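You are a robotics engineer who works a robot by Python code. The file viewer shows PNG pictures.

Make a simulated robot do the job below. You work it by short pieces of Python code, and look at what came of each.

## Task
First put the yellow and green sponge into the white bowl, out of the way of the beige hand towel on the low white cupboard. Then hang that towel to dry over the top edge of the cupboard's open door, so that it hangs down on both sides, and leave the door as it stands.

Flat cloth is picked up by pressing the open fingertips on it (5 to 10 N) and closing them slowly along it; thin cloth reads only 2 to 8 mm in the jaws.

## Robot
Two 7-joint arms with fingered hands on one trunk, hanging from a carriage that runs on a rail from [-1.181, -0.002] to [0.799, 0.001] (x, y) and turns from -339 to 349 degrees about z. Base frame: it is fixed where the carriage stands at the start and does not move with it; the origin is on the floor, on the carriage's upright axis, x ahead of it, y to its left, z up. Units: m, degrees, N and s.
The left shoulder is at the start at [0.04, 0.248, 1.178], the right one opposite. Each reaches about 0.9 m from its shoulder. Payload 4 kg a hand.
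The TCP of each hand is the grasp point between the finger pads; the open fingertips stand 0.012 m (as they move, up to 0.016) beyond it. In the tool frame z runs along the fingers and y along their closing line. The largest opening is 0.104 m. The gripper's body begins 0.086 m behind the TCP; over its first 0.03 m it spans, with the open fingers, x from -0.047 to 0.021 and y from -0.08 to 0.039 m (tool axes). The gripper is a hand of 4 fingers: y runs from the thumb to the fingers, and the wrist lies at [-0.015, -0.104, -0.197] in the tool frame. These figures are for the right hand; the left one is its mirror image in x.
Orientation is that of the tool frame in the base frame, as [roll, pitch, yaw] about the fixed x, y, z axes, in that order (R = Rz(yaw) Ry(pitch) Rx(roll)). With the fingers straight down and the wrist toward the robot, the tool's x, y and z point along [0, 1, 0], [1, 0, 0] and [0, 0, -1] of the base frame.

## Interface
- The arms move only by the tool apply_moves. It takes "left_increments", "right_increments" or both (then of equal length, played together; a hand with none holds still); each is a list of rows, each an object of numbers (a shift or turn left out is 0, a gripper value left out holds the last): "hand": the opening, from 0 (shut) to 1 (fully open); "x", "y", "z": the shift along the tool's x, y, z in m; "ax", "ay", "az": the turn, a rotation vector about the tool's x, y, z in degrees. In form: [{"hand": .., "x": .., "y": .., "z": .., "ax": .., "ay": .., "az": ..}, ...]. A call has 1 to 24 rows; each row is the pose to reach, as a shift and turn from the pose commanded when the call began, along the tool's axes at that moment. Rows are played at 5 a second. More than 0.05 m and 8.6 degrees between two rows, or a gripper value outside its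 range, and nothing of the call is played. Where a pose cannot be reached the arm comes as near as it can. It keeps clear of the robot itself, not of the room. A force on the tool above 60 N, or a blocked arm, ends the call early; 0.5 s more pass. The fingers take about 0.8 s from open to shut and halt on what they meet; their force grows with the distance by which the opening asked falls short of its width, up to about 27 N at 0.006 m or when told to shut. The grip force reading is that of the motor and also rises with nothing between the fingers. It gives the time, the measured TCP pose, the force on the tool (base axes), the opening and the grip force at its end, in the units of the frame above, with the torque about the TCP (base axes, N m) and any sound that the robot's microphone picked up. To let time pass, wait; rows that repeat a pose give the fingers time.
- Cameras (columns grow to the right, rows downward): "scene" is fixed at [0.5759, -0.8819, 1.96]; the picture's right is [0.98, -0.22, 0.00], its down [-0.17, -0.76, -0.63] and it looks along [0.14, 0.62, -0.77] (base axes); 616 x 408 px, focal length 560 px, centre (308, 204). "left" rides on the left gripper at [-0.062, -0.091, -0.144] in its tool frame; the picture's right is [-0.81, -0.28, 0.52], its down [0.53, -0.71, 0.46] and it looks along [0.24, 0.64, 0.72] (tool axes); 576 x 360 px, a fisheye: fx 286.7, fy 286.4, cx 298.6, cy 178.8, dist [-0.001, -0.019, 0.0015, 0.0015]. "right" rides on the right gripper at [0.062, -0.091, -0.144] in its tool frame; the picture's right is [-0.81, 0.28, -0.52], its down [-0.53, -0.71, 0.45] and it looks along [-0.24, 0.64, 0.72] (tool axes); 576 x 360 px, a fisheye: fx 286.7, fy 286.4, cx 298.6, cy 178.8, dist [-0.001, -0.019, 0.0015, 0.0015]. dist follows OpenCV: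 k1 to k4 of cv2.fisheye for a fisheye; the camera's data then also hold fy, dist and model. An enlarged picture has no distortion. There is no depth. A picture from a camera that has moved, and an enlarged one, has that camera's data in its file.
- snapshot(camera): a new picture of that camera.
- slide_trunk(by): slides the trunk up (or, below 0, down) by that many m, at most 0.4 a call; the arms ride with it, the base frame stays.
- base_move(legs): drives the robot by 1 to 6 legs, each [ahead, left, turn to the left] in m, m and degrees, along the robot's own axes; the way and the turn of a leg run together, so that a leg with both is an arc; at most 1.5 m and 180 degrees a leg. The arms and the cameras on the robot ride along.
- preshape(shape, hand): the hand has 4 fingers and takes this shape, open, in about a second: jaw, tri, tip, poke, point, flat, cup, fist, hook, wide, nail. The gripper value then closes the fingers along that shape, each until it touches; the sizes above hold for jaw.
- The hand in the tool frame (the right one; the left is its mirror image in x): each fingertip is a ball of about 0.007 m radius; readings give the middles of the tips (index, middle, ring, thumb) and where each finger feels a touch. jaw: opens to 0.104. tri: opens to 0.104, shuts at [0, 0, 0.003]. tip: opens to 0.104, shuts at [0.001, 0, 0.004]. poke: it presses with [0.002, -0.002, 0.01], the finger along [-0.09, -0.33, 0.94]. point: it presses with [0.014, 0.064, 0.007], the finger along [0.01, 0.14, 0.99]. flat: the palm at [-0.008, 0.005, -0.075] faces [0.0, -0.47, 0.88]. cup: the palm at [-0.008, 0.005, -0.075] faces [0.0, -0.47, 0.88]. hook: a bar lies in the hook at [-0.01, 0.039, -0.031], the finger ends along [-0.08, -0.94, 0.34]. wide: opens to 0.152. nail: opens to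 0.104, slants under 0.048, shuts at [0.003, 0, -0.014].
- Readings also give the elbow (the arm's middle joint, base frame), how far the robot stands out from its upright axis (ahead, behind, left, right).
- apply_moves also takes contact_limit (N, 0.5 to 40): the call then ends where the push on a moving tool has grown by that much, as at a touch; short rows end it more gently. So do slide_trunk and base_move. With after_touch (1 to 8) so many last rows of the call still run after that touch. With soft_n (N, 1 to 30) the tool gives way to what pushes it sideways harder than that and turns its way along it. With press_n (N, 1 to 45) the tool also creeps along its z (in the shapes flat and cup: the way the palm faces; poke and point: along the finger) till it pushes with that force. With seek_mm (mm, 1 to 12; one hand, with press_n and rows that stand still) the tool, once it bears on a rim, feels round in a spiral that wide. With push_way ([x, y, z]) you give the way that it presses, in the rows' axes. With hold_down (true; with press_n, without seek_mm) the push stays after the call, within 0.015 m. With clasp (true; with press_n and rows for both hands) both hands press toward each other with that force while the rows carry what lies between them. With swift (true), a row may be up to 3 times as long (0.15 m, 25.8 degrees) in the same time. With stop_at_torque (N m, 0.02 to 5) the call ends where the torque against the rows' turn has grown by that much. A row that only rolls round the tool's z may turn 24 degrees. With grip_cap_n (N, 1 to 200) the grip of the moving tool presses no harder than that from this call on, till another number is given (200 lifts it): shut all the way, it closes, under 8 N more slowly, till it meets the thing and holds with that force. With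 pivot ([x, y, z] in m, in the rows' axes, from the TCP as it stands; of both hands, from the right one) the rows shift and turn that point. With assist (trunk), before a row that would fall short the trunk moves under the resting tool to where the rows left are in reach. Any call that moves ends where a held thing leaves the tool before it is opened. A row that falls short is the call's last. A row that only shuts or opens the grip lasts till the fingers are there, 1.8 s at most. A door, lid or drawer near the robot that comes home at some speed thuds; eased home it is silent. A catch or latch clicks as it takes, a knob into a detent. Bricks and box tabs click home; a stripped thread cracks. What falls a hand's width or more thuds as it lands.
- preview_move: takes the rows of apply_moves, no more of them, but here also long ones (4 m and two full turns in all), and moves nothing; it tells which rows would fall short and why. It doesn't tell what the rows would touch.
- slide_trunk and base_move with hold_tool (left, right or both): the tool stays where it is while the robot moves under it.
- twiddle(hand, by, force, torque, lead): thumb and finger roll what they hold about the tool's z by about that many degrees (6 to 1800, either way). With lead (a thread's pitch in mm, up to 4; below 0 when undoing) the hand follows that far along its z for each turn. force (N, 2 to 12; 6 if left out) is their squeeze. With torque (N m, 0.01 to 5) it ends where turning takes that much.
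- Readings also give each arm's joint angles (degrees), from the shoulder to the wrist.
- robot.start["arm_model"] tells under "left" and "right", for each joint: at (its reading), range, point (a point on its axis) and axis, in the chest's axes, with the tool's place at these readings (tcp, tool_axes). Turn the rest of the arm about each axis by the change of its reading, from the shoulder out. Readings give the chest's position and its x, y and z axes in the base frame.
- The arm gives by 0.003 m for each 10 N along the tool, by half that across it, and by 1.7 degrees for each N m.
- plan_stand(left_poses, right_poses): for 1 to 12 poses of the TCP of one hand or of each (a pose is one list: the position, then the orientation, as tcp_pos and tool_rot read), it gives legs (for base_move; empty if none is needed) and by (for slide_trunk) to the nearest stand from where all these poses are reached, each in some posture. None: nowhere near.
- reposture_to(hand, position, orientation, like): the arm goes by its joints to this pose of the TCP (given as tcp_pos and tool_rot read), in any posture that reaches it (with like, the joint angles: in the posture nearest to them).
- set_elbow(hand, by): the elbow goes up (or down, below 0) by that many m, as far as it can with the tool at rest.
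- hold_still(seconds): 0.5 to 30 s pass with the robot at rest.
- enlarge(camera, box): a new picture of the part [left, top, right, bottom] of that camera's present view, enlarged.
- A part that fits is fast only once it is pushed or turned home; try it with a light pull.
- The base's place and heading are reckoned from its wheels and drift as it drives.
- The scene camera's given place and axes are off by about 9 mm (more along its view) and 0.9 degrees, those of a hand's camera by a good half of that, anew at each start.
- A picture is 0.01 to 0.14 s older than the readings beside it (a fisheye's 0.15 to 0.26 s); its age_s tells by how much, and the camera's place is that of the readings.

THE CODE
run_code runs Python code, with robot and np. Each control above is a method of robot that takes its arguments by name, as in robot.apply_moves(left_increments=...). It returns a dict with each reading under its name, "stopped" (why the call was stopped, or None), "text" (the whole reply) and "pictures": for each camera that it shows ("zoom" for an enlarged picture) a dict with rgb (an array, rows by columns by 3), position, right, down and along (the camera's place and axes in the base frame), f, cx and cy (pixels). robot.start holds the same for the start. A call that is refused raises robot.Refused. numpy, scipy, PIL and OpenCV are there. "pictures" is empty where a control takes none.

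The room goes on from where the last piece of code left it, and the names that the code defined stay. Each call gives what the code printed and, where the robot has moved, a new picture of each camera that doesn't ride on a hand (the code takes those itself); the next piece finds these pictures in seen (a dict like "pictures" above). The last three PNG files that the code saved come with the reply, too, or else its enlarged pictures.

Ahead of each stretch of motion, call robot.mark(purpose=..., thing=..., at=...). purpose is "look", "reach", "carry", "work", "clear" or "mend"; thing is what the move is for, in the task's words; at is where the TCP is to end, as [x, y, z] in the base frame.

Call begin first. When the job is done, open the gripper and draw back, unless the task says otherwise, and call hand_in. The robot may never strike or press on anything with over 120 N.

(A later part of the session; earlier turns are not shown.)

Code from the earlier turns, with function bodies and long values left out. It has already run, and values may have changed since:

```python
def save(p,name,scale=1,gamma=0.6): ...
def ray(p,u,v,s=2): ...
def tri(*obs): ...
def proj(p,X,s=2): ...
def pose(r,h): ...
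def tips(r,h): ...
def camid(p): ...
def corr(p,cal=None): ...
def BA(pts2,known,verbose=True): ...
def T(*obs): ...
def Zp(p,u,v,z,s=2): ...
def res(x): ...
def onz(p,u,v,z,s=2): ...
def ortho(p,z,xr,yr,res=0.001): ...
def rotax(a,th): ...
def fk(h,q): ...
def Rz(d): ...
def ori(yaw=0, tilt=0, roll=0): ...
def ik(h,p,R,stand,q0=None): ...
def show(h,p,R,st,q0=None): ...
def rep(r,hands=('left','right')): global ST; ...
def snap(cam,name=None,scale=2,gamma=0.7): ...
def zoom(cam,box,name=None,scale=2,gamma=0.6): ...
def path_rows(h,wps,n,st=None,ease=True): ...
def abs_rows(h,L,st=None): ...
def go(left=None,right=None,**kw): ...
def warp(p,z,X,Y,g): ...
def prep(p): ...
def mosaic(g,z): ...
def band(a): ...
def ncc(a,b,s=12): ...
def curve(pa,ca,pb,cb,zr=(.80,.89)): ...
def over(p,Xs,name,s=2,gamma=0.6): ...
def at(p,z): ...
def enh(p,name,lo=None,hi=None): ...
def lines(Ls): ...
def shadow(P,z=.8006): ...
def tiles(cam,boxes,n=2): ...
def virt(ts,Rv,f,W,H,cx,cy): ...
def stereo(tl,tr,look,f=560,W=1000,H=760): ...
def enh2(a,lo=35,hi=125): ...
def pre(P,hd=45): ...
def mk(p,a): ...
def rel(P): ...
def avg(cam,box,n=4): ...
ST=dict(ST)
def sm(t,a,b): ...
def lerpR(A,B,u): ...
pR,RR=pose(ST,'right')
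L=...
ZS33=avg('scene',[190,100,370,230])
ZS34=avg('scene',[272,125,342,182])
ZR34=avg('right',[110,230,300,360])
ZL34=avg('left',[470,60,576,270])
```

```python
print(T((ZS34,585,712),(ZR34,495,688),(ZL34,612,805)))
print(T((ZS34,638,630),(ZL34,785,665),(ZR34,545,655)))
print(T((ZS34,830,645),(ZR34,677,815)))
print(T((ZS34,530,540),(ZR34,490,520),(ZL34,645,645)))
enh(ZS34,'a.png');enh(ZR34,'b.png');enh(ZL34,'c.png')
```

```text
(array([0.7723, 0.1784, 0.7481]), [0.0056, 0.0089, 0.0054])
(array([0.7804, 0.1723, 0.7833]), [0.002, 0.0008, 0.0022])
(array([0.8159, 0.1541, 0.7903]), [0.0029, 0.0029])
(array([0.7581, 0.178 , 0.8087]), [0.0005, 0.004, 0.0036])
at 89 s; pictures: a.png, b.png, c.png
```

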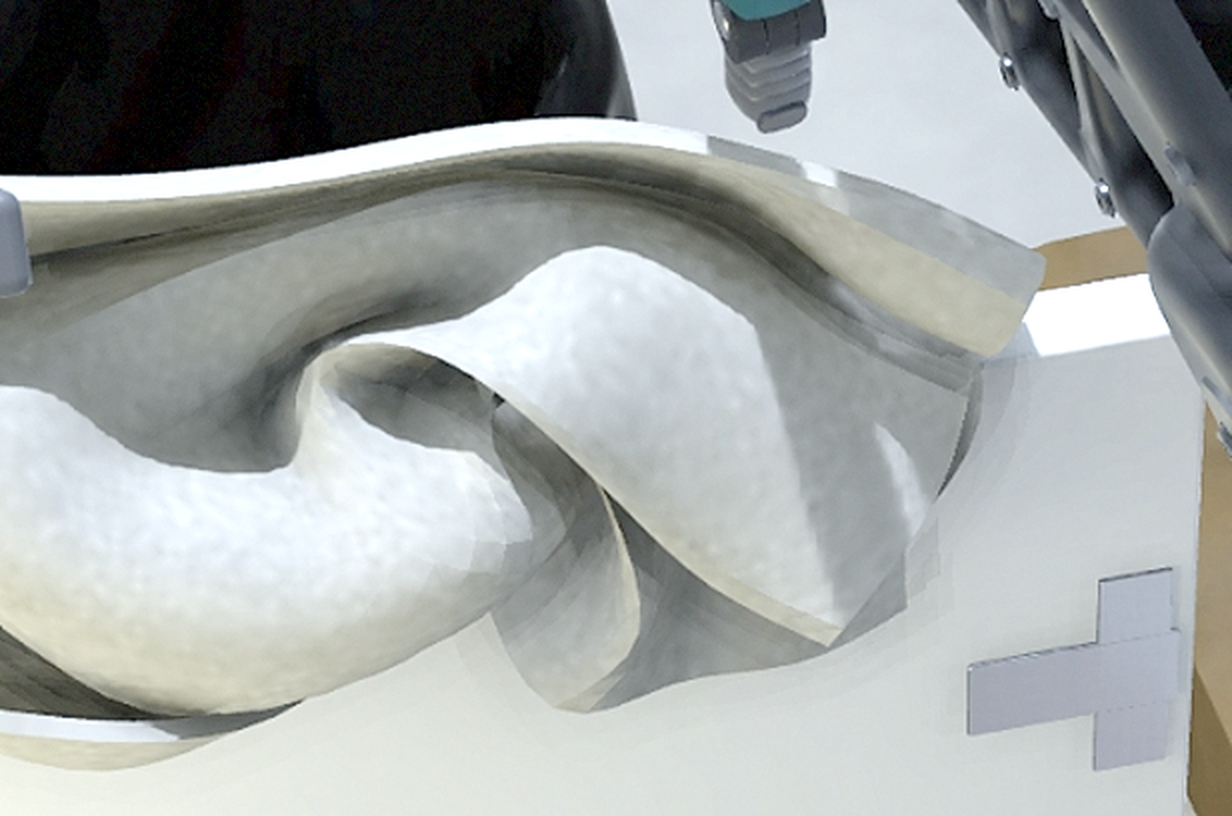

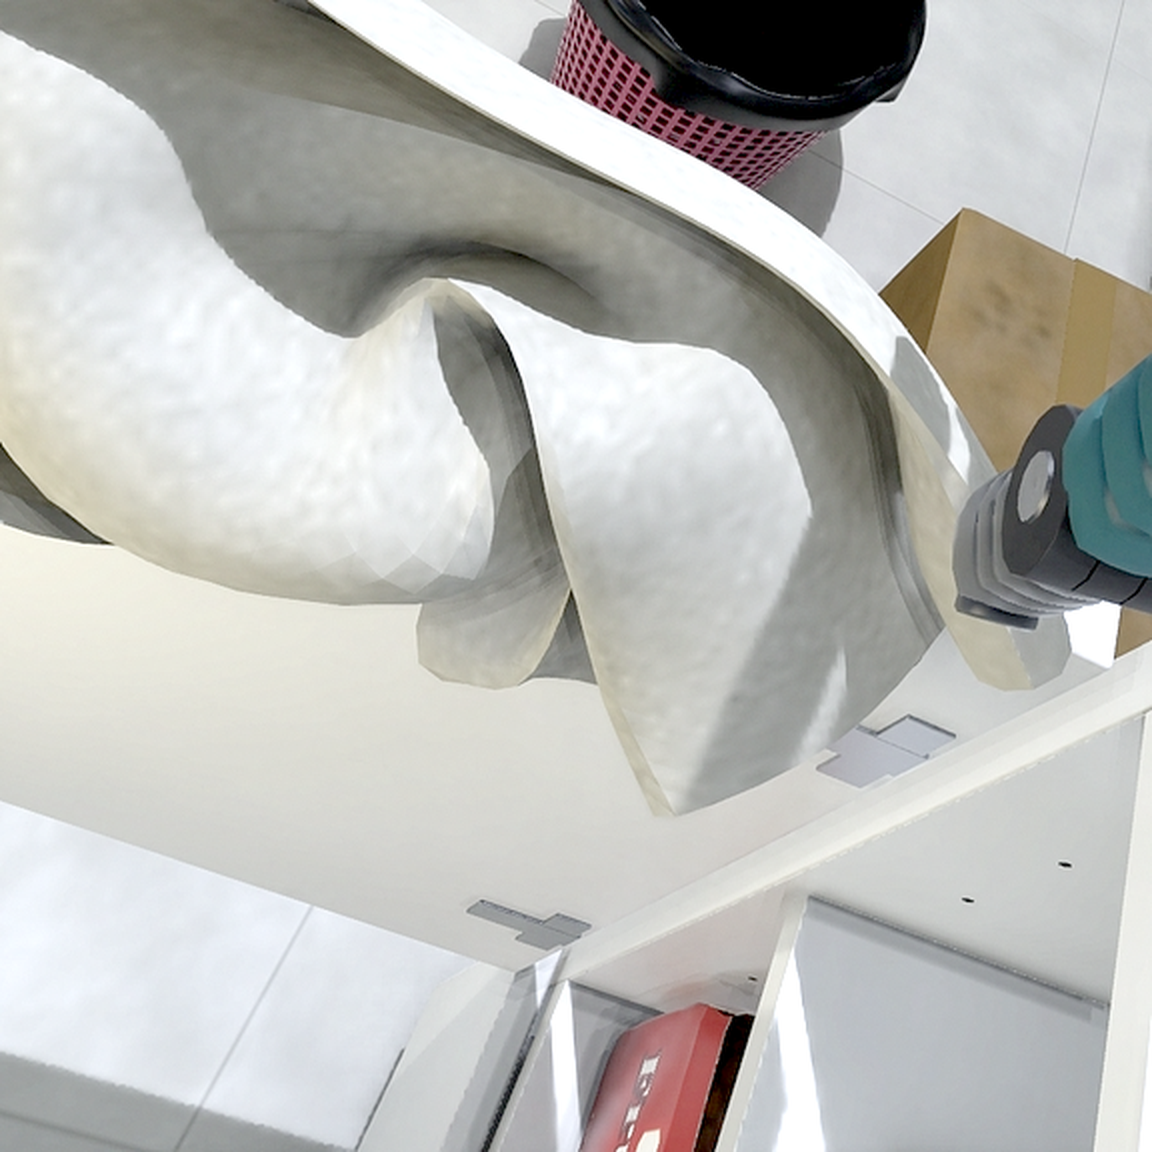

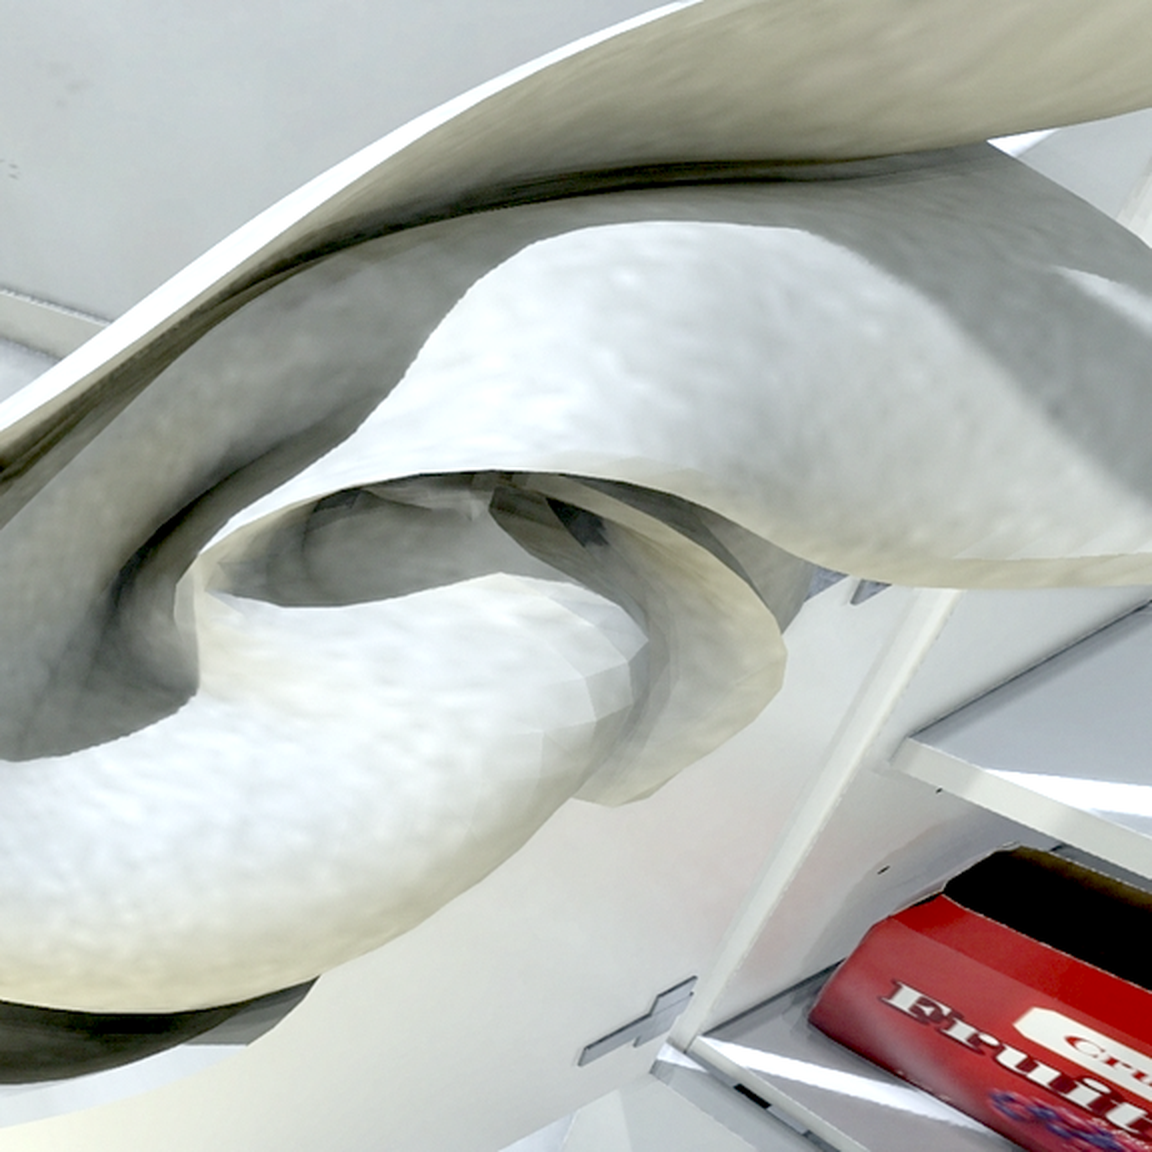

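```python
S35=snap('scene','a.png'); R35=snap('right','b.png'); L35=snap('left','c.png')
print(ST['text'] if 'text' in ST else ST.keys())
```

```text
t: 88.8
left_tcp_pos: [0.5973, 0.2351, 0.8596]
left_tool_rot: [167.7, -0.1, 174.3]
left_ft_force: [0.0, -0.5, 0.6]
left_ft_torque: [-0.01, 0.02, -0.01]
left_finger_gap: 0.0054
left_grip_force: 19.8
left_shape: jaw
left_fingertips: [[-0.0058, 0.0101, 0.0039], [0.0105, 0.0079, 0.0039], [0.0276, 0.005, 0.0006], [0.0001, -0.0082, 0.0013]]
left_joint angles: [-9.7, 7.7, -60.5, 70.9, -54.0, -79.3, 121.2]
left_elbow: [0.2984, 0.1883, 1.2355]
right_tcp_pos: [0.8014, 0.199, 0.9636]
right_tool_rot: [165.9, 0.2, 179.9]
right_ft_force: [0.1, 0.3, -0.5]
right_ft_torque: [-0.03, 0.03, -0.02]
right_finger_gap: 0.0886
right_grip_force: 0.0
right_shape: jaw
right_fingertips: [[0.0056, 0.0511, 0.0044], [-0.0108, 0.0509, 0.0039], [-0.0281, 0.0523, 0.0003], [0.0004, -0.0521, 0.0027]]
right_joint angles: [-2.1, 37.3, -50.0, 98.5, 15.5, -17.7, 8.6]
right_elbow: [0.8197, -0.2658, 1.2832]
right joints allow a turn about the tool's z of: [50.0, -280.0]
trunk travel left (down, up): [-0.68, 0.083]
robot x, y, heading: [0.4864, 0.0019, 44.9]
stands out: [0.434, 0.094, 0.346, 0.509]
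chest position: [0.4842, -0.0, 1.5575]
chest axes: [[0.7104, 0.7038, 0.0], [-0.7038, 0.7104, 0.0], [0.0, 0.0, 1.0]]
at 89 s; pictures: a.png, b.png, c.png
```

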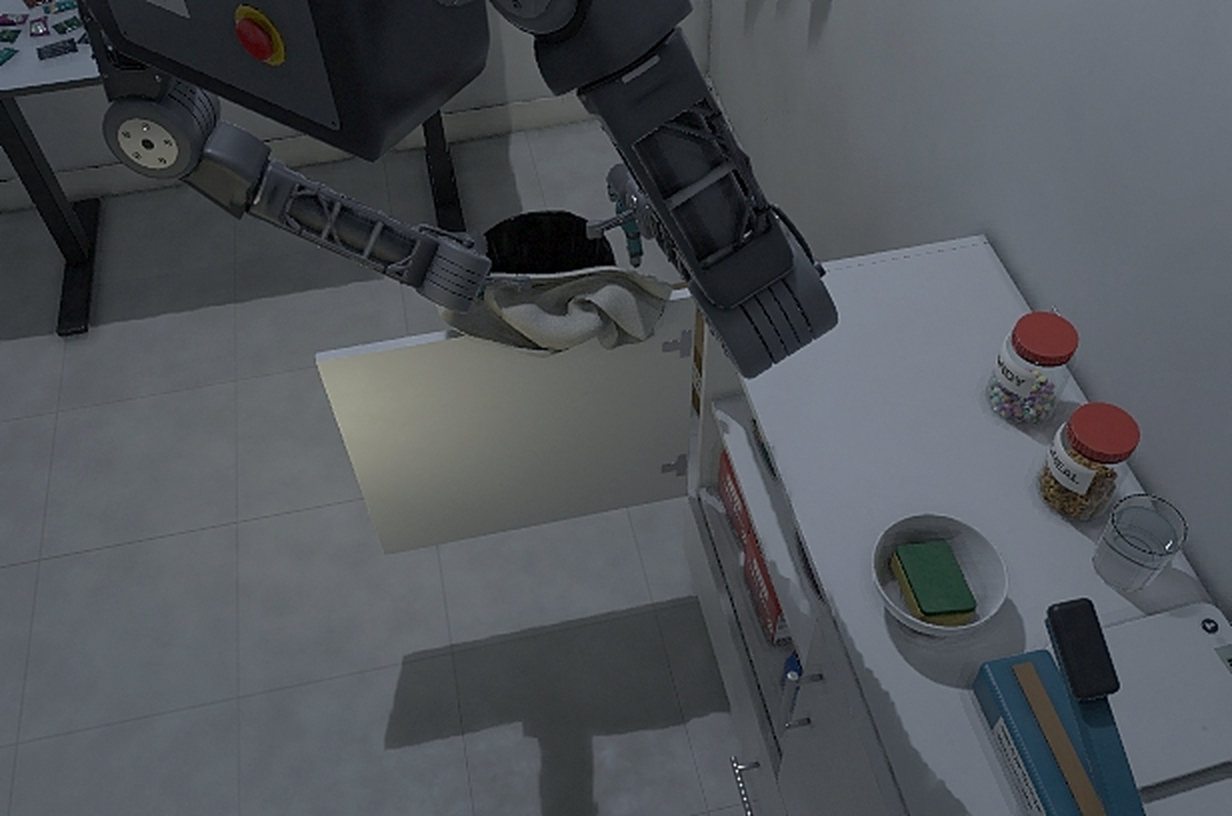

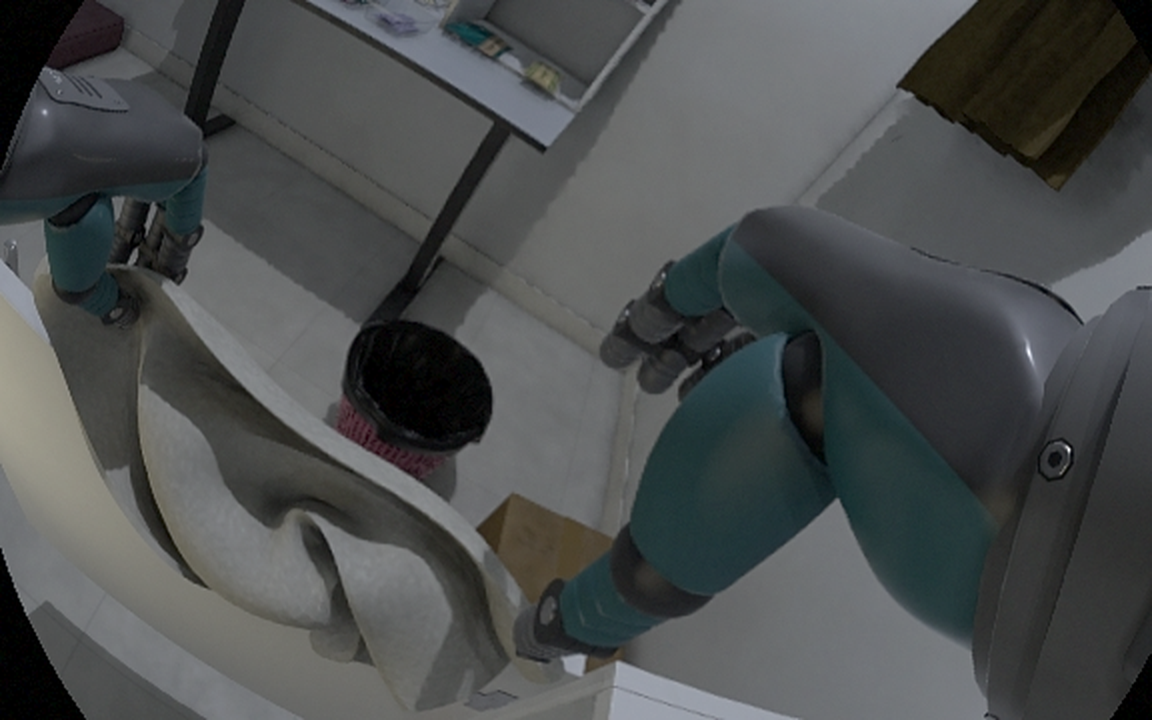

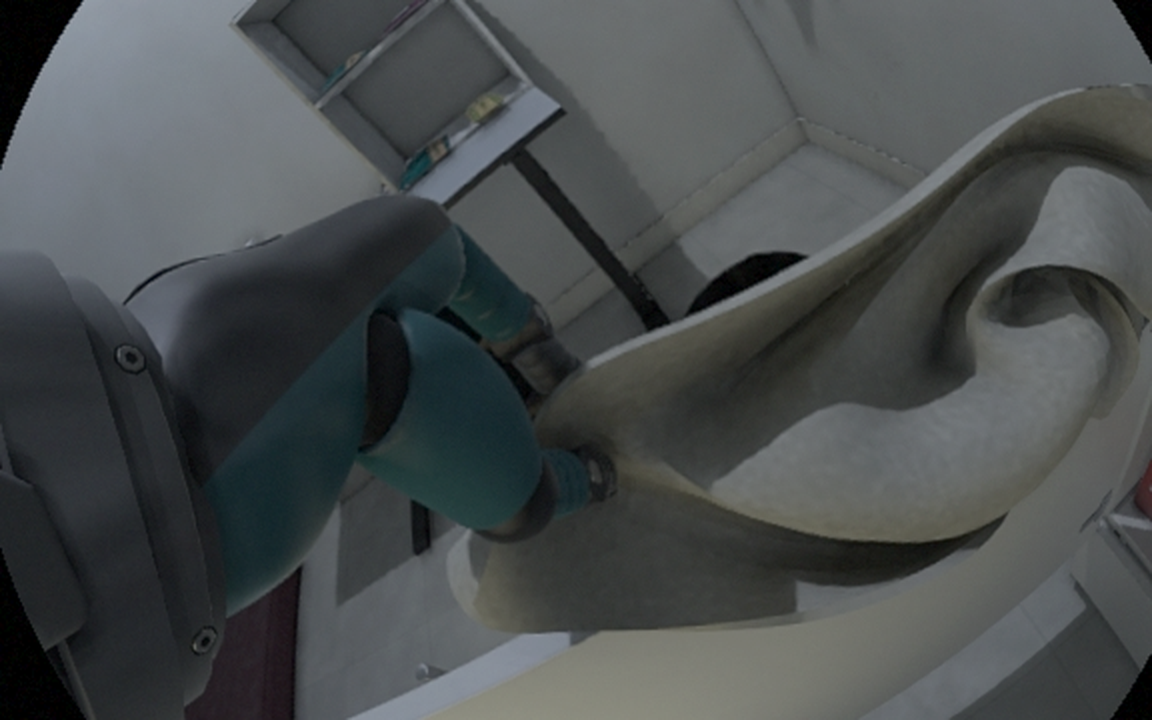

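```python
print('hem loop S vs L'); curve(ZS34,[(560,705),(585,712),(612,685),(638,630),(632,570),(615,510),(590,470)],ZL34,[(580,798),(612,805),(660,790),(720,745),(775,690),(785,660),(770,610),(730,560),(670,515),(600,485)],zr=(.70,.86))
print('hem loop R vs L'); curve(ZR34,[(420,620),(420,660),(440,680),(495,688),(525,680),(545,655),(565,595)],ZL34,[(580,798),(612,805),(660,790),(720,745),(775,690),(785,660),(770,610),(730,560),(670,515),(600,485)],zr=(.70,.86))
print('hem loop R vs S'); curve(ZR34,[(420,620),(420,660),(440,680),(495,688),(525,680),(545,655),(565,595)],ZS34,[(492,615),(505,655),(530,690),(560,706),(585,712),(612,685),(638,630),(632,570),(615,510),(590,470)],zr=(.70,.86))
print('flap edge R vs S'); curve(ZR34,[(440,280),(490,315),(520,380),(545,470),(575,590),(610,710),(655,812)],ZS34,[(330,345),(400,347),(460,370),(520,412),(600,485),(680,555),(760,610),(830,645)],zr=(.74,.88))
print('bulge bottom R vs S'); curve(ZR34,[(30,485),(110,545),(200,578),(300,598),(410,603)],ZS34,[(0,625),(60,670),(130,705),(200,714),(300,700),(400,660),(490,610)],zr=(.74,.88))
print('hem right part R vs S'); curve(ZR34,[(530,680),(560,679),(597,686)],ZS34,[(590,712),(640,692),(700,678),(780,662),(830,647),(906,607)],zr=(.70,.86))
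st=(0.4864,44.9,1.5575); qR=np.array([-2.1, 37.3, -50.0, 98.5, 15.5, -17.7, 8.6])
for yaw,tilt,roll in [(0,0,40),(0,0,-40),(20,10,40),(20,10,-40),(30,10,-50),(30,10,50)]:
    R=ori(yaw,tilt,roll); print(yaw,tilt,roll,'z',R[:,2].round(2),'y',R[:,1].round(2)); show('right',[.775,.18,.765],R,st,qR)
```

```text
hem loop S vs L
    (560, 705) [0.7616 0.1702 0.7675] 0.2
    (585, 712) [0.7668 0.1716 0.7625] 0.8
    (612, 685) [0.7724 0.1708 0.77  ] 1.3
    (638, 630) [0.7779 0.1701 0.7855] 0.4
    (632, 570) [0.7779 0.1744 0.7985] 1.3
    (615, 510) [0.7763 0.1812 0.809 ] 0.6
    (590, 470) [0.7724 0.1855 0.817 ] 0.8
hem loop R vs L
    (420, 620) [0.7553 0.1599 0.8185] 0.3
    (420, 660) [0.7619 0.1688 0.769 ] 5.6
    (440, 680) [0.7686 0.1711 0.7545] 18.9
    (495, 688) [0.7822 0.1794 0.7335] 3.0
    (525, 680) [0.7835 0.1736 0.7645] 0.2
    (545, 655) [0.7824 0.1731 0.7835] 0.6
    (565, 595) [0.778  0.1777 0.8025] 0.2
hem loop R vs S
    (420, 620) [0.758  0.1764 0.765 ] 0.3
    (420, 660) [0.762  0.1691 0.768 ] 0.4
    (440, 680) [0.7675 0.1672 0.768 ] 0.2
    (495, 688) [0.7758 0.1634 0.7885] 0.1
    (525, 680) [0.7762 0.1568 0.8205] 9.2
    (545, 655) [0.7783 0.1636 0.8135] 13.7
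    (565, 595) [0.779  0.1805 0.7945] 0.8
flap edge R vs S
    (440, 280) [0.7258 0.1993 0.8495] 0.4
    (490, 315) [0.7365 0.1984 0.8475] 0.4
    (520, 380) [0.7473 0.1902 0.8475] 0.3
    (545, 470) [0.7598 0.1819 0.8385] 0.3
    (575, 590) [0.7775 0.1743 0.816 ] 0.2
    (610, 710) [0.7969 0.1646 0.7965] 0.3
    (655, 812) [0.8146 0.1539 0.79  ] 7.8
bulge bottom R vs S
    (30, 485) [0.686  0.1657 0.79  ] 0.3
    (110, 545) [0.7035 0.161  0.793 ] 0.4
    (200, 578) [0.7195 0.1603 0.7965] 0.1
    (300, 598) [0.7359 0.1612 0.8025] 0.1
    (410, 603) [0.753  0.167  0.8015] 24.9
hem right part R vs S
    (530, 680) [0.7847 0.1744 0.763 ] 0.3
    (560, 679) [0.7909 0.1775 0.76  ] 0.4
    (597, 686) [0.7995 0.1796 0.7575] 0.5
0 0 40 z [ 0.    0.64 -0.77] y [1. 0. 0.]
  right [0.775 0.18  0.765] [  3. -10. -23.  15.  46.  39.  28.] err 0.0 marg 13 elbow [ 0.68 -0.07  1.24]
0 0 -40 z [ 0.   -0.64 -0.77] y [1. 0. 0.]
  right [0.775 0.18  0.765] [ 20. -20. -38.  10. -42. -68.  99.] err 65.1 marg 3 elbow [0.69 0.03 1.29]
20 10 40 z [-0.09  0.65 -0.75] y [0.93 0.34 0.17]
  right [0.775 0.18  0.765] [  5.  -7. -16.  10.  11.  42.  37.] err 8.0 marg 8 elbow [ 0.7  -0.07  1.24]
20 10 -40 z [ 0.34 -0.56 -0.75] y [0.93 0.34 0.17]
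  right [0.775 0.18  0.765] [ 13. -23. -18.  10. -86. -64. 101.] err 60.4 marg 0 elbow [0.66 0.01 1.28]
30 10 -50 z [ 0.48 -0.61 -0.63] y [0.85 0.49 0.17]
  right [0.775 0.18  0.765] [ 13. -21. -46.  10. -66. -68.  95.] err 72.5 marg 2 elbow [0.66 0.01 1.27]
30 10 50 z [-0.29  0.72 -0.63] y [0.85 0.49 0.17]
  right [0.775 0.18  0.765] [  8.   0. -57.  10.  33.  46.  52.] err 24.3 marg 8 elbow [ 0.72 -0.08  1.24]
at 89 s; pictures: none, as the robot has not moved
```

```python
print([j['range'] for j in robot.start['arm_model']['left']['joints']] if 'joints' in robot.start['arm_model']['left'] else robot.start['arm_model']['left'])
qL=np.array([-9.7, 7.7, -60.5, 70.9, -54.0, -79.3, 121.2])
pL,RL=pose(ST,'left')
for cz in [1.5575,1.5,1.45,1.40,1.35]:
    st=(0.4864,44.9,cz); print(cz)
    show('left',pL,RL,st,qL)
    q=show('right',[.772,.19,.775],ori(10,0,50),st,qR)
    q=show('right',[.76,.09,.70],ori(10,0,40),st,q)
    q=show('right',[.75,.05,.60],ori(10,0,25),st,q)
```

```text
{'at': [55.62, 38.95, -29.98, 126.87, 48.29, -115.17, 49.48], 'range': [[-66.0, 170.0], [-23.0, 147.0], [-147.0, 147.0], [2.0, 144.0], [-164.0, 164.0], [-115.0, 115.0], [-172.0, 172.0]], 'point': [[0.04, 0.1765, 0.0], [0.04, 0.2483, 0.0], [0.1025, 0.3095, -0.0427], [0.2713, 0.4403, -0.126], [0.3249, 0.3712, -0.0488], [0.376, 0.2067, 0.1169], [0.4091, 0.2067, 0.073]], 'axis': [[0.0, -1.0, 0.0], [0.5647, 0.0, 0.8253], [-0.6418, -0.6287, 0.4392], [0.1672, -0.6736, -0.7199], [-0.2137, 0.688, -0.6935], [-0.6072, -0.6497, -0.4574], [-0.6018, 0.0, 0.7987]], 'slides': [False, False, False, False, False, False, False], 'tcp': [0.4804, 0.1917, -0.0803], 'tool_axes': [[0.0, 1.0, 0.0], [1.0, 0.0, -0.0001], [-0.0001, 0.0, -1.0]]}
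1.5575
  left [0.597 0.235 0.86 ] [-13.   6. -56.  71. -58. -77. 119.] err 0.0 marg 29 elbow [0.29 0.17 1.24]
  right [0.772 0.19  0.775] [  7.  -5. -48.  10.  47.  43.  48.] err 6.0 marg 8 elbow [ 0.69 -0.07  1.24]
  right [0.76 0.09 0.7 ] [  2.  -2. -47.  10.  52.  38.  40.] err 33.8 marg 8 elbow [ 0.69 -0.1   1.23]
  right [0.75 0.05 0.6 ] [  1.  -3. -35.  10.  61.  26.  13.] err 98.1 marg 8 elbow [ 0.69 -0.1   1.23]
1.5
  left [0.597 0.235 0.86 ] [-18.   9. -53.  87. -60. -81. 110.] err 0.0 marg 32 elbow [0.26 0.16 1.19]
  right [0.772 0.19  0.775] [-11.   7. -38.  54.  59.  29.  22.] err 0.0 marg 30 elbow [ 0.68 -0.19  1.18]
  right [0.76 0.09 0.7 ] [ -7.   8. -48.  34.  62.  38.  27.] err 0.0 marg 31 elbow [ 0.69 -0.18  1.18]
  right [0.75 0.05 0.6 ] [  1.  -2. -48.  10.  70.  32.  16.] err 46.6 marg 8 elbow [ 0.68 -0.1   1.18]
1.45
  left [0.597 0.235 0.86 ] [-22.  10. -52.  98. -61. -84. 103.] err 0.0 marg 31 elbow [0.24 0.15 1.14]
  right [0.772 0.19  0.775] [-21.   8. -30.  72.  67.  20.   5.] err 0.0 marg 31 elbow [ 0.65 -0.23  1.14]
  right [0.76 0.09 0.7 ] [-20.  14. -38.  61.  71.  30.   8.] err 0.0 marg 37 elbow [ 0.67 -0.25  1.14]
  right [0.75 0.05 0.6 ] [ -1.  -3. -38.  10.  56.  38.  21.] err 3.8 marg 8 elbow [ 0.68 -0.11  1.13]
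1.4
  left [0.597 0.235 0.86 ] [-26.  11. -51. 108. -63. -87.  96.] err 0.0 marg 28 elbow [0.23 0.14 1.1 ]
  right [0.772 0.19  0.775] [-26.  12. -30.  87.  91.  20. -19.] err 0.0 marg 35 elbow [ 0.65 -0.27  1.1 ]
  right [0.76 0.09 0.7 ] [-26.  20. -38.  78.  88.  29. -10.] err 0.0 marg 40 elbow [ 0.67 -0.29  1.11]
  right [0.75 0.05 0.6 ] [-18.  10. -38.  52.  86.  32. -14.] err 0.0 marg 33 elbow [ 0.66 -0.23  1.09]
1.35
  left [0.597 0.235 0.86 ] [-29.  10. -51. 117. -66. -89.  89.] err 0.0 marg 26 elbow [0.22 0.13 1.06]
  right [0.772 0.19  0.775] [-30.  15. -30.  99. 110.  23. -39.] err 0.0 marg 36 elbow [ 0.64 -0.29  1.06]
  right [0.76 0.09 0.7 ] [-31.  25. -37.  92. 102.  31. -25.] err 0.0 marg 35 elbow [ 0.68 -0.33  1.08]
  right [0.75 0.05 0.6 ] [-23.  19. -42.  72. 105.  36. -30.] err 0.0 marg 42 elbow [ 0.68 -0.28  1.05]
at 89 s; pictures: none, as the robot has not moved
```

```python
for cz in [1.40]:
  for yaw,tilt,roll in [(15,0,70),(15,0,78),(15,-15,75),(10,15,75)]:
    R=ori(yaw,tilt,roll); print((yaw,tilt,roll),'x',R[:,0].round(2),'y',R[:,1].round(2),'z',R[:,2].round(2))
    q=show('right',[.785,.11,.945],R,(0.4864,44.9,1.5575),qR)
    st=(0.4864,44.9,cz)
    q=show('right',[.775,.185,.778],R,st,q)
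    q=show('right',[.76,.09,.70],ori(yaw,tilt,roll-15),st,q)
    q=show('right',[.75,.05,.60],ori(yaw,tilt,roll-30),st,q)
rows=path_rows('right',[([.795,.15,.96],ori(55,8,35),.65),([.787,.11,.945],ori(15,0,72),.42)],15)
print(robot.preview_move(right_increments=rows)['text'])
```

```text
(15, 0, 70) x [-0.09  0.33  0.94] y [0.97 0.26 0.  ] z [-0.24  0.91 -0.34]
  right [0.785 0.11  0.945] [-21.  31. -45.  78.  50.  39.  50.] err 0.0 marg 45 elbow [ 0.74 -0.31  1.28]
  right [0.775 0.185 0.778] [-12.  24. -50.  72.  55.  36.  44.] err 0.0 marg 47 elbow [ 0.73 -0.26  1.1 ]
  right [0.76 0.09 0.7 ] [-16.  26. -52.  66.  63.  38.  33.] err 0.0 marg 49 elbow [ 0.73 -0.28  1.1 ]
  right [0.75 0.05 0.6 ] [ -9.  14. -56.  38.  64.  40.  30.] err 0.0 marg 36 elbow [ 0.7  -0.21  1.08]
(15, 0, 78) x [-0.05  0.2   0.98] y [0.97 0.26 0.  ] z [-0.25  0.94 -0.21]
  right [0.785 0.11  0.945] [-17.  29. -49.  70.  44.  48.  62.] err 0.0 marg 49 elbow [ 0.74 -0.29  1.27]
  right [0.775 0.185 0.778] [ -9.  22. -53.  63.  47.  46.  58.] err 0.0 marg 45 elbow [ 0.74 -0.24  1.09]
  right [0.76 0.09 0.7 ] [-13.  24. -55.  56.  52.  46.  50.] err 0.0 marg 47 elbow [ 0.73 -0.26  1.1 ]
  right [0.75 0.05 0.6 ] [ -2.   3. -58.  11.  47.  53.  56.] err 0.5 marg 9 elbow [ 0.69 -0.14  1.07]
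(15, -15, 75) x [0.17 0.31 0.93] y [ 0.93  0.25 -0.26] z [-0.31  0.92 -0.25]
  right [0.785 0.11  0.945] [-19.  35. -48.  81.  54.  33.  64.] err 0.0 marg 47 elbow [ 0.76 -0.32  1.29]
  right [0.775 0.185 0.778] [-11.  27. -51.  75.  59.  30.  57.] err 0.0 marg 50 elbow [ 0.75 -0.26  1.1 ]
  right [0.76 0.09 0.7 ] [-14.  30. -55.  69.  63.  29.  49.] err 0.0 marg 52 elbow [ 0.75 -0.29  1.11]
  right [0.75 0.05 0.6 ] [ -7.  20. -59.  44.  60.  27.  48.] err 0.0 marg 42 elbow [ 0.73 -0.22  1.09]
(10, 15, 75) x [-0.29  0.21  0.93] y [0.95 0.17 0.26] z [-0.1   0.96 -0.25]
  right [0.785 0.11  0.945] [-18.  23. -46.  64.  41.  58.  49.] err 0.0 marg 46 elbow [ 0.71 -0.28  1.26]
  right [0.775 0.185 0.778] [ -9.  16. -51.  56.  45.  57.  45.] err 0.0 marg 39 elbow [ 0.71 -0.22  1.08]
  right [0.76 0.09 0.7 ] [-13.  16. -52.  46.  51.  60.  38.] err 0.0 marg 39 elbow [ 0.7  -0.23  1.09]
  right [0.75 0.05 0.6 ] [ -4.   0. -53.  10.  54.  61.  38.] err 18.3 marg 8 elbow [ 0.67 -0.13  1.08]
every row is in reach
right fingertips at the last pose, as now bent (base frame): [[0.834, 0.129, 0.95], [0.835, 0.124, 0.934], [0.839, 0.116, 0.919], [0.735, 0.1, 0.945]]
at 89 s; pictures: scene
```

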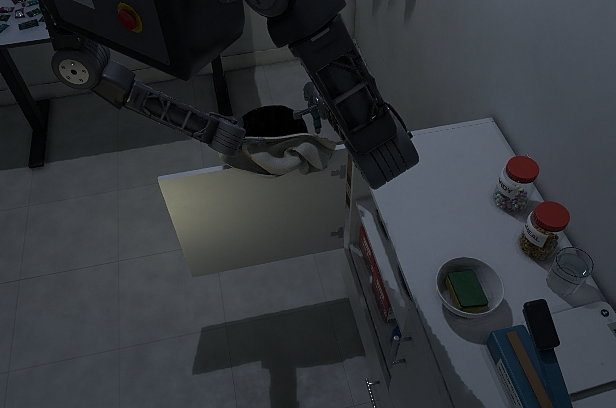

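```python
robot.mark(purpose='reach',thing='beige hand towel',at=[.775,.185,.778])
go(right=rows)
r=robot.slide_trunk(by=-0.155,hold_tool='left'); rep(r)
```

```text
t 92.2 stopped None base [0.4864, 0.0019, 44.9] chest [0.4841, -0.0001, 1.5575]
  right [0.7864, 0.1091, 0.9445] [179.7, -72.0, 105.4] F [0.1, 0.0, -0.1] gap 0.0438 grip 0.1 q [-19.4, 31.4, -46.5, 76.2, 47.9, 41.0, 53.7] el [0.7377, -0.3101, 1.2777]
t 95.2 stopped None base [0.4864, 0.0019, 44.9] chest [0.4838, -0.0004, 1.4018]
  left [0.5969, 0.2349, 0.8597] [167.7, -0.1, 174.3] F [-0.1, -0.7, -0.5] gap 0.0054 grip 20.1 q [-15.3, 17.1, -61.3, 107.0, -53.4, -96.0, 102.0] el [0.2396, 0.207, 1.0912]
  right [0.786, 0.1098, 0.7906] [179.3, -72.0, 105.7] F [-0.5, -0.7, -0.9] gap 0.0448 grip 0.1 q [-19.9, 31.3, -45.9, 76.6, 47.3, 40.6, 53.8] el [0.736, -0.3081, 1.1253]
at 95 s; pictures: scene
```

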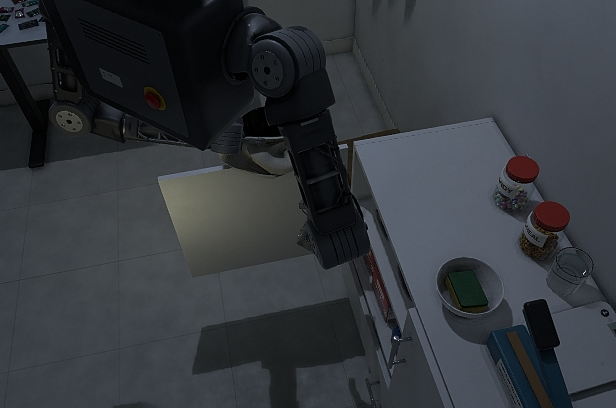

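```python
R36=snap('right','a.png'); L36=snap('left','b.png'); ZR36=zoom('right',[150,110,400,360]); enh(ZR36,'c.png')
print(tips(ST,'right'))
```

```text
[array([0.81198571, 0.12361308, 0.79613458]), array([0.81406023, 0.11689957, 0.77970092]), array([0.81749584, 0.10971936, 0.76500497]), array([0.75622068, 0.10580215, 0.78975795])]
at 96 s; pictures: a.png, b.png, c.png
```

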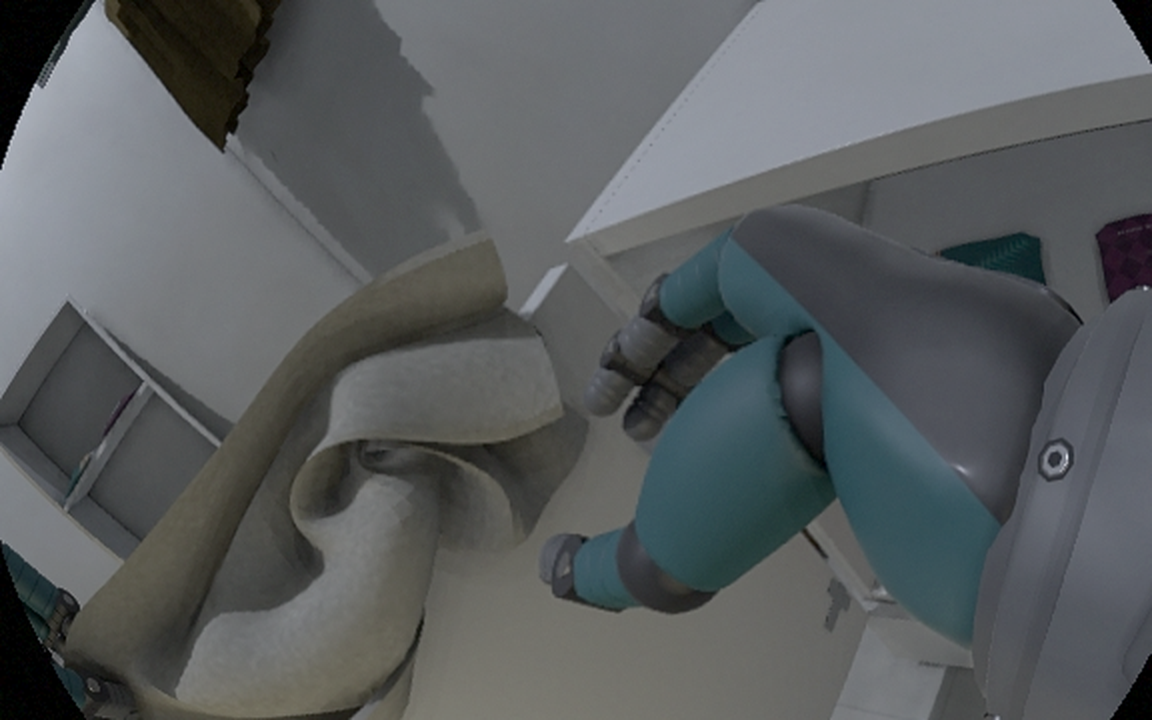

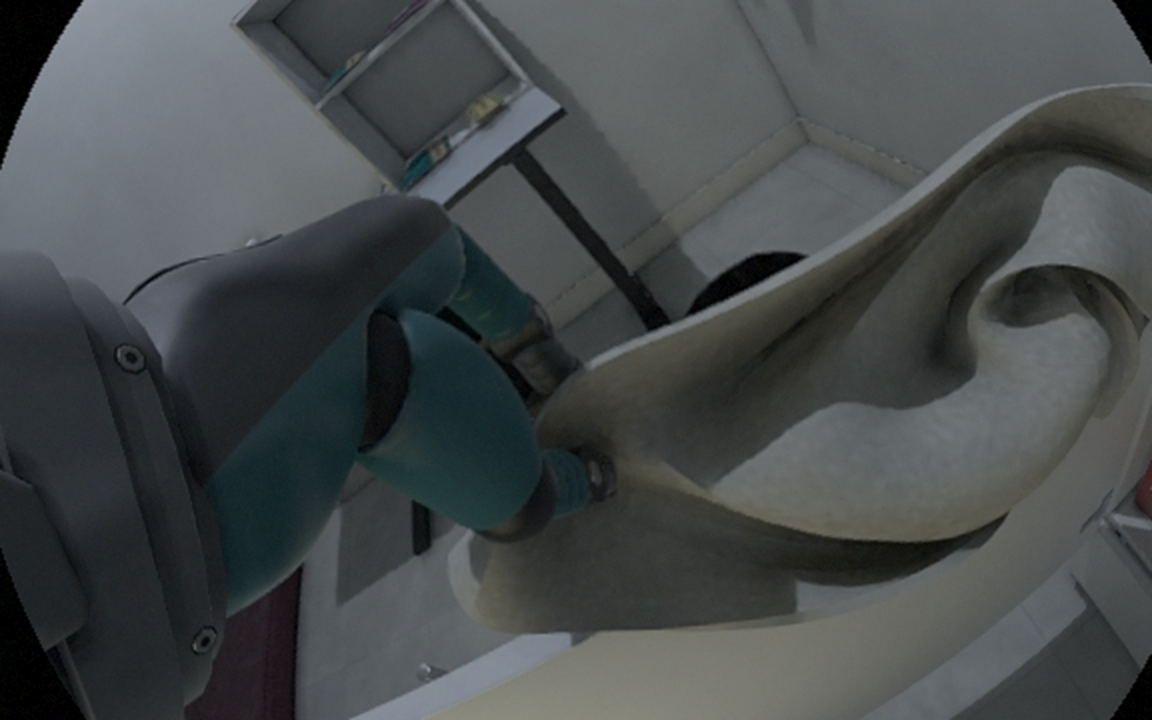

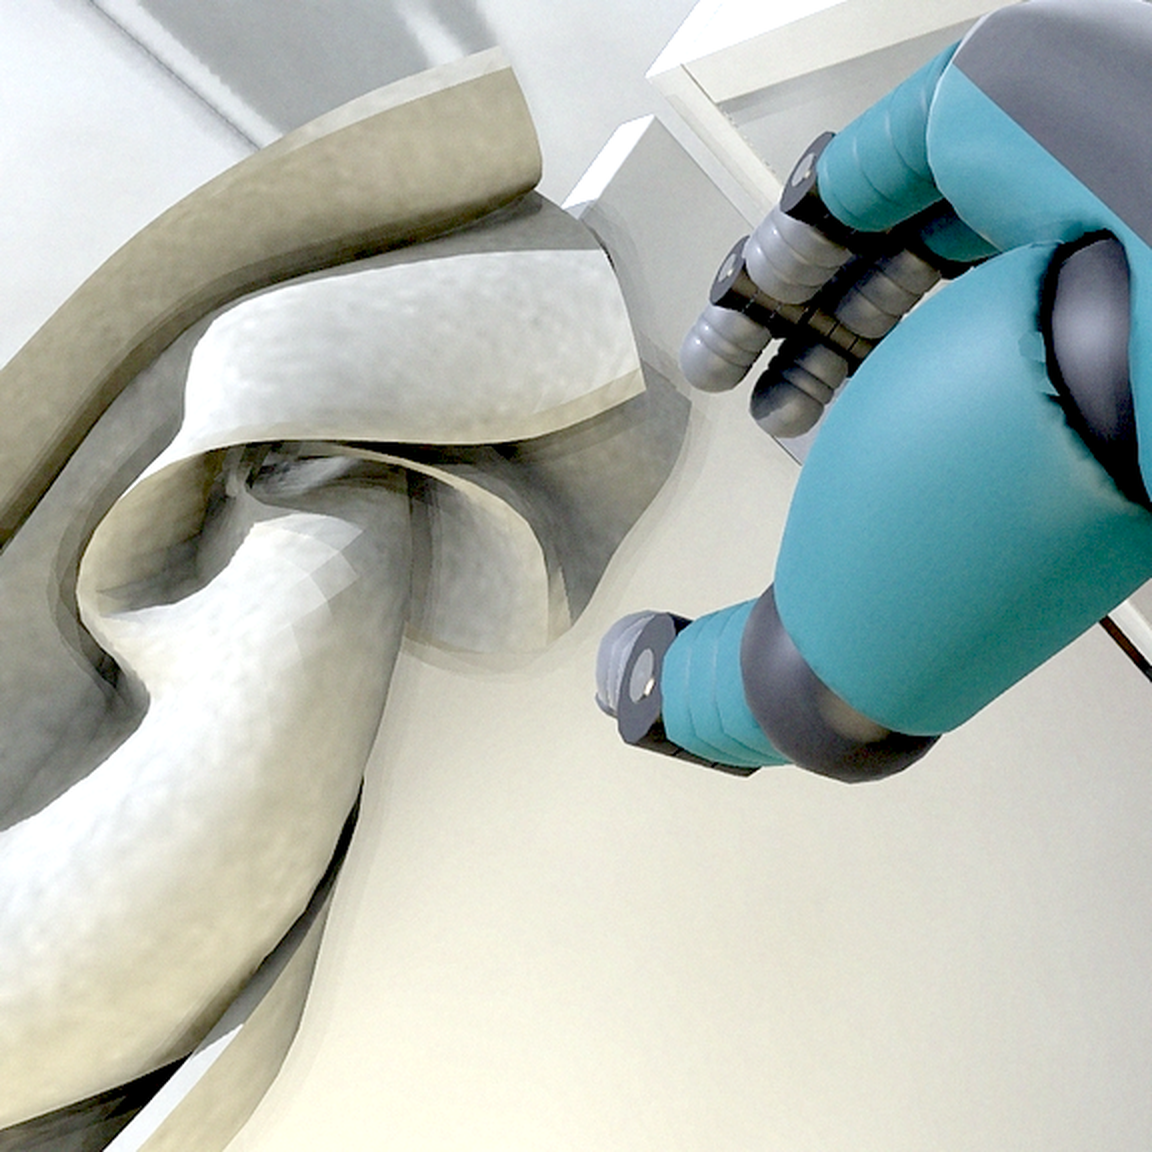

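```python
print('nose',T((ZR36,645,388),(ZS34,833,645),(ZR34,677,815)))
print('corner',T((ZR36,690,405),(ZS34,906,607)))
print('ridge R36 vs S'); curve(ZR36,[(380,452),(450,475),(510,510),(545,560),(560,610),(545,652),(480,655),(420,642)],ZS34,[(492,615),(505,655),(530,690),(560,706),(585,712),(612,685),(638,630),(632,570),(615,510),(590,470),(540,420)],zr=(.72,.85))
print('ridge R36 vs R34'); curve(ZR36,[(510,510),(545,560),(560,610),(545,652),(480,655),(420,642)],ZR34,[(420,600),(420,660),(440,680),(495,688),(525,680),(545,655),(565,595)],zr=(.72,.85))
print('hem R36 vs S'); curve(ZR36,[(572,625),(615,555),(665,485),(690,405)],ZS34,[(590,712),(640,692),(700,678),(780,662),(830,647),(906,607)],zr=(.72,.85))
print('flap R36 vs S'); curve(ZR36,[(200,455),(300,440),(400,442),(520,440),(600,415)],ZS34,[(330,345),(400,347),(460,370),(520,412),(600,485),(680,555),(760,610),(830,645)],zr=(.74,.88))
p,R=pose(ST,'right'); tp=[t-p for t in tips(ST,'right')]
G=np.array([.772,.183,.775]); over(ZR36,[G+t for t in tp]+[G],'a.png'); over(ZS34,[G+t for t in tp]+[G],'b.png'); over(ZL34,[G+t for t in tp]+[G],'c.png'); print([ (G+t).round(3) for t in tp])
```

```text
nose (array([0.8176, 0.1588, 0.78  ]), [0.0026, 0.0034, 0.0043])
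corner (array([0.8435, 0.2093, 0.7324]), [0.0018, 0.0018])
ridge R36 vs S
    (380, 452) [0.7751 0.1879 0.8095] 0.3
    (450, 475) [0.7677 0.1328 0.8175] 0.3
    (510, 510) [0.7785 0.1707 0.784 ] 2.4
    (545, 560) [0.7909 0.2443 0.7255] 0.0
    (560, 610) [0.7696 0.1795 0.754 ] 0.2
    (545, 652) [0.7627 0.1973 0.74  ] 0.3
    (480, 655) [0.7555 0.2153 0.745 ] 4.8
    (420, 642) [0.7477 0.1843 0.778 ] 19.6
ridge R36 vs R34
    (510, 510) [0.7769 0.1641 0.7875] 0.1
    (545, 560) [0.7738 0.1671 0.772 ] 0.7
    (560, 610) [0.7678 0.1695 0.7605] 0.9
    (545, 652) [0.76   0.1784 0.7525] 0.7
    (480, 655) [0.7519 0.1799 0.766 ] 19.1
    (420, 642) [0.747  0.1758 0.7825] 41.4
hem R36 vs S
    (572, 625) [0.7703 0.1891 0.7425] 3.5
    (615, 555) [0.7935 0.2003 0.734 ] 0.3
    (665, 485) [0.8215 0.2103 0.724 ] 0.2
    (690, 405) [0.8449 0.2085 0.7315] 17.4
flap R36 vs S
    (200, 455) [0.7544 0.1923 0.838 ] 0.9
    (300, 440) [0.7665 0.1835 0.8265] 0.8
    (400, 442) [0.778  0.1817 0.8095] 0.1
    (520, 440) [0.7944 0.1793 0.787 ] 1.0
    (600, 415) [0.8092 0.1722 0.7765] 0.5
[array([0.798, 0.197, 0.781]), array([0.8  , 0.19 , 0.764]), array([0.803, 0.183, 0.749]), array([0.742, 0.179, 0.774])]
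at 96 s; pictures: a.png, b.png, c.png
```

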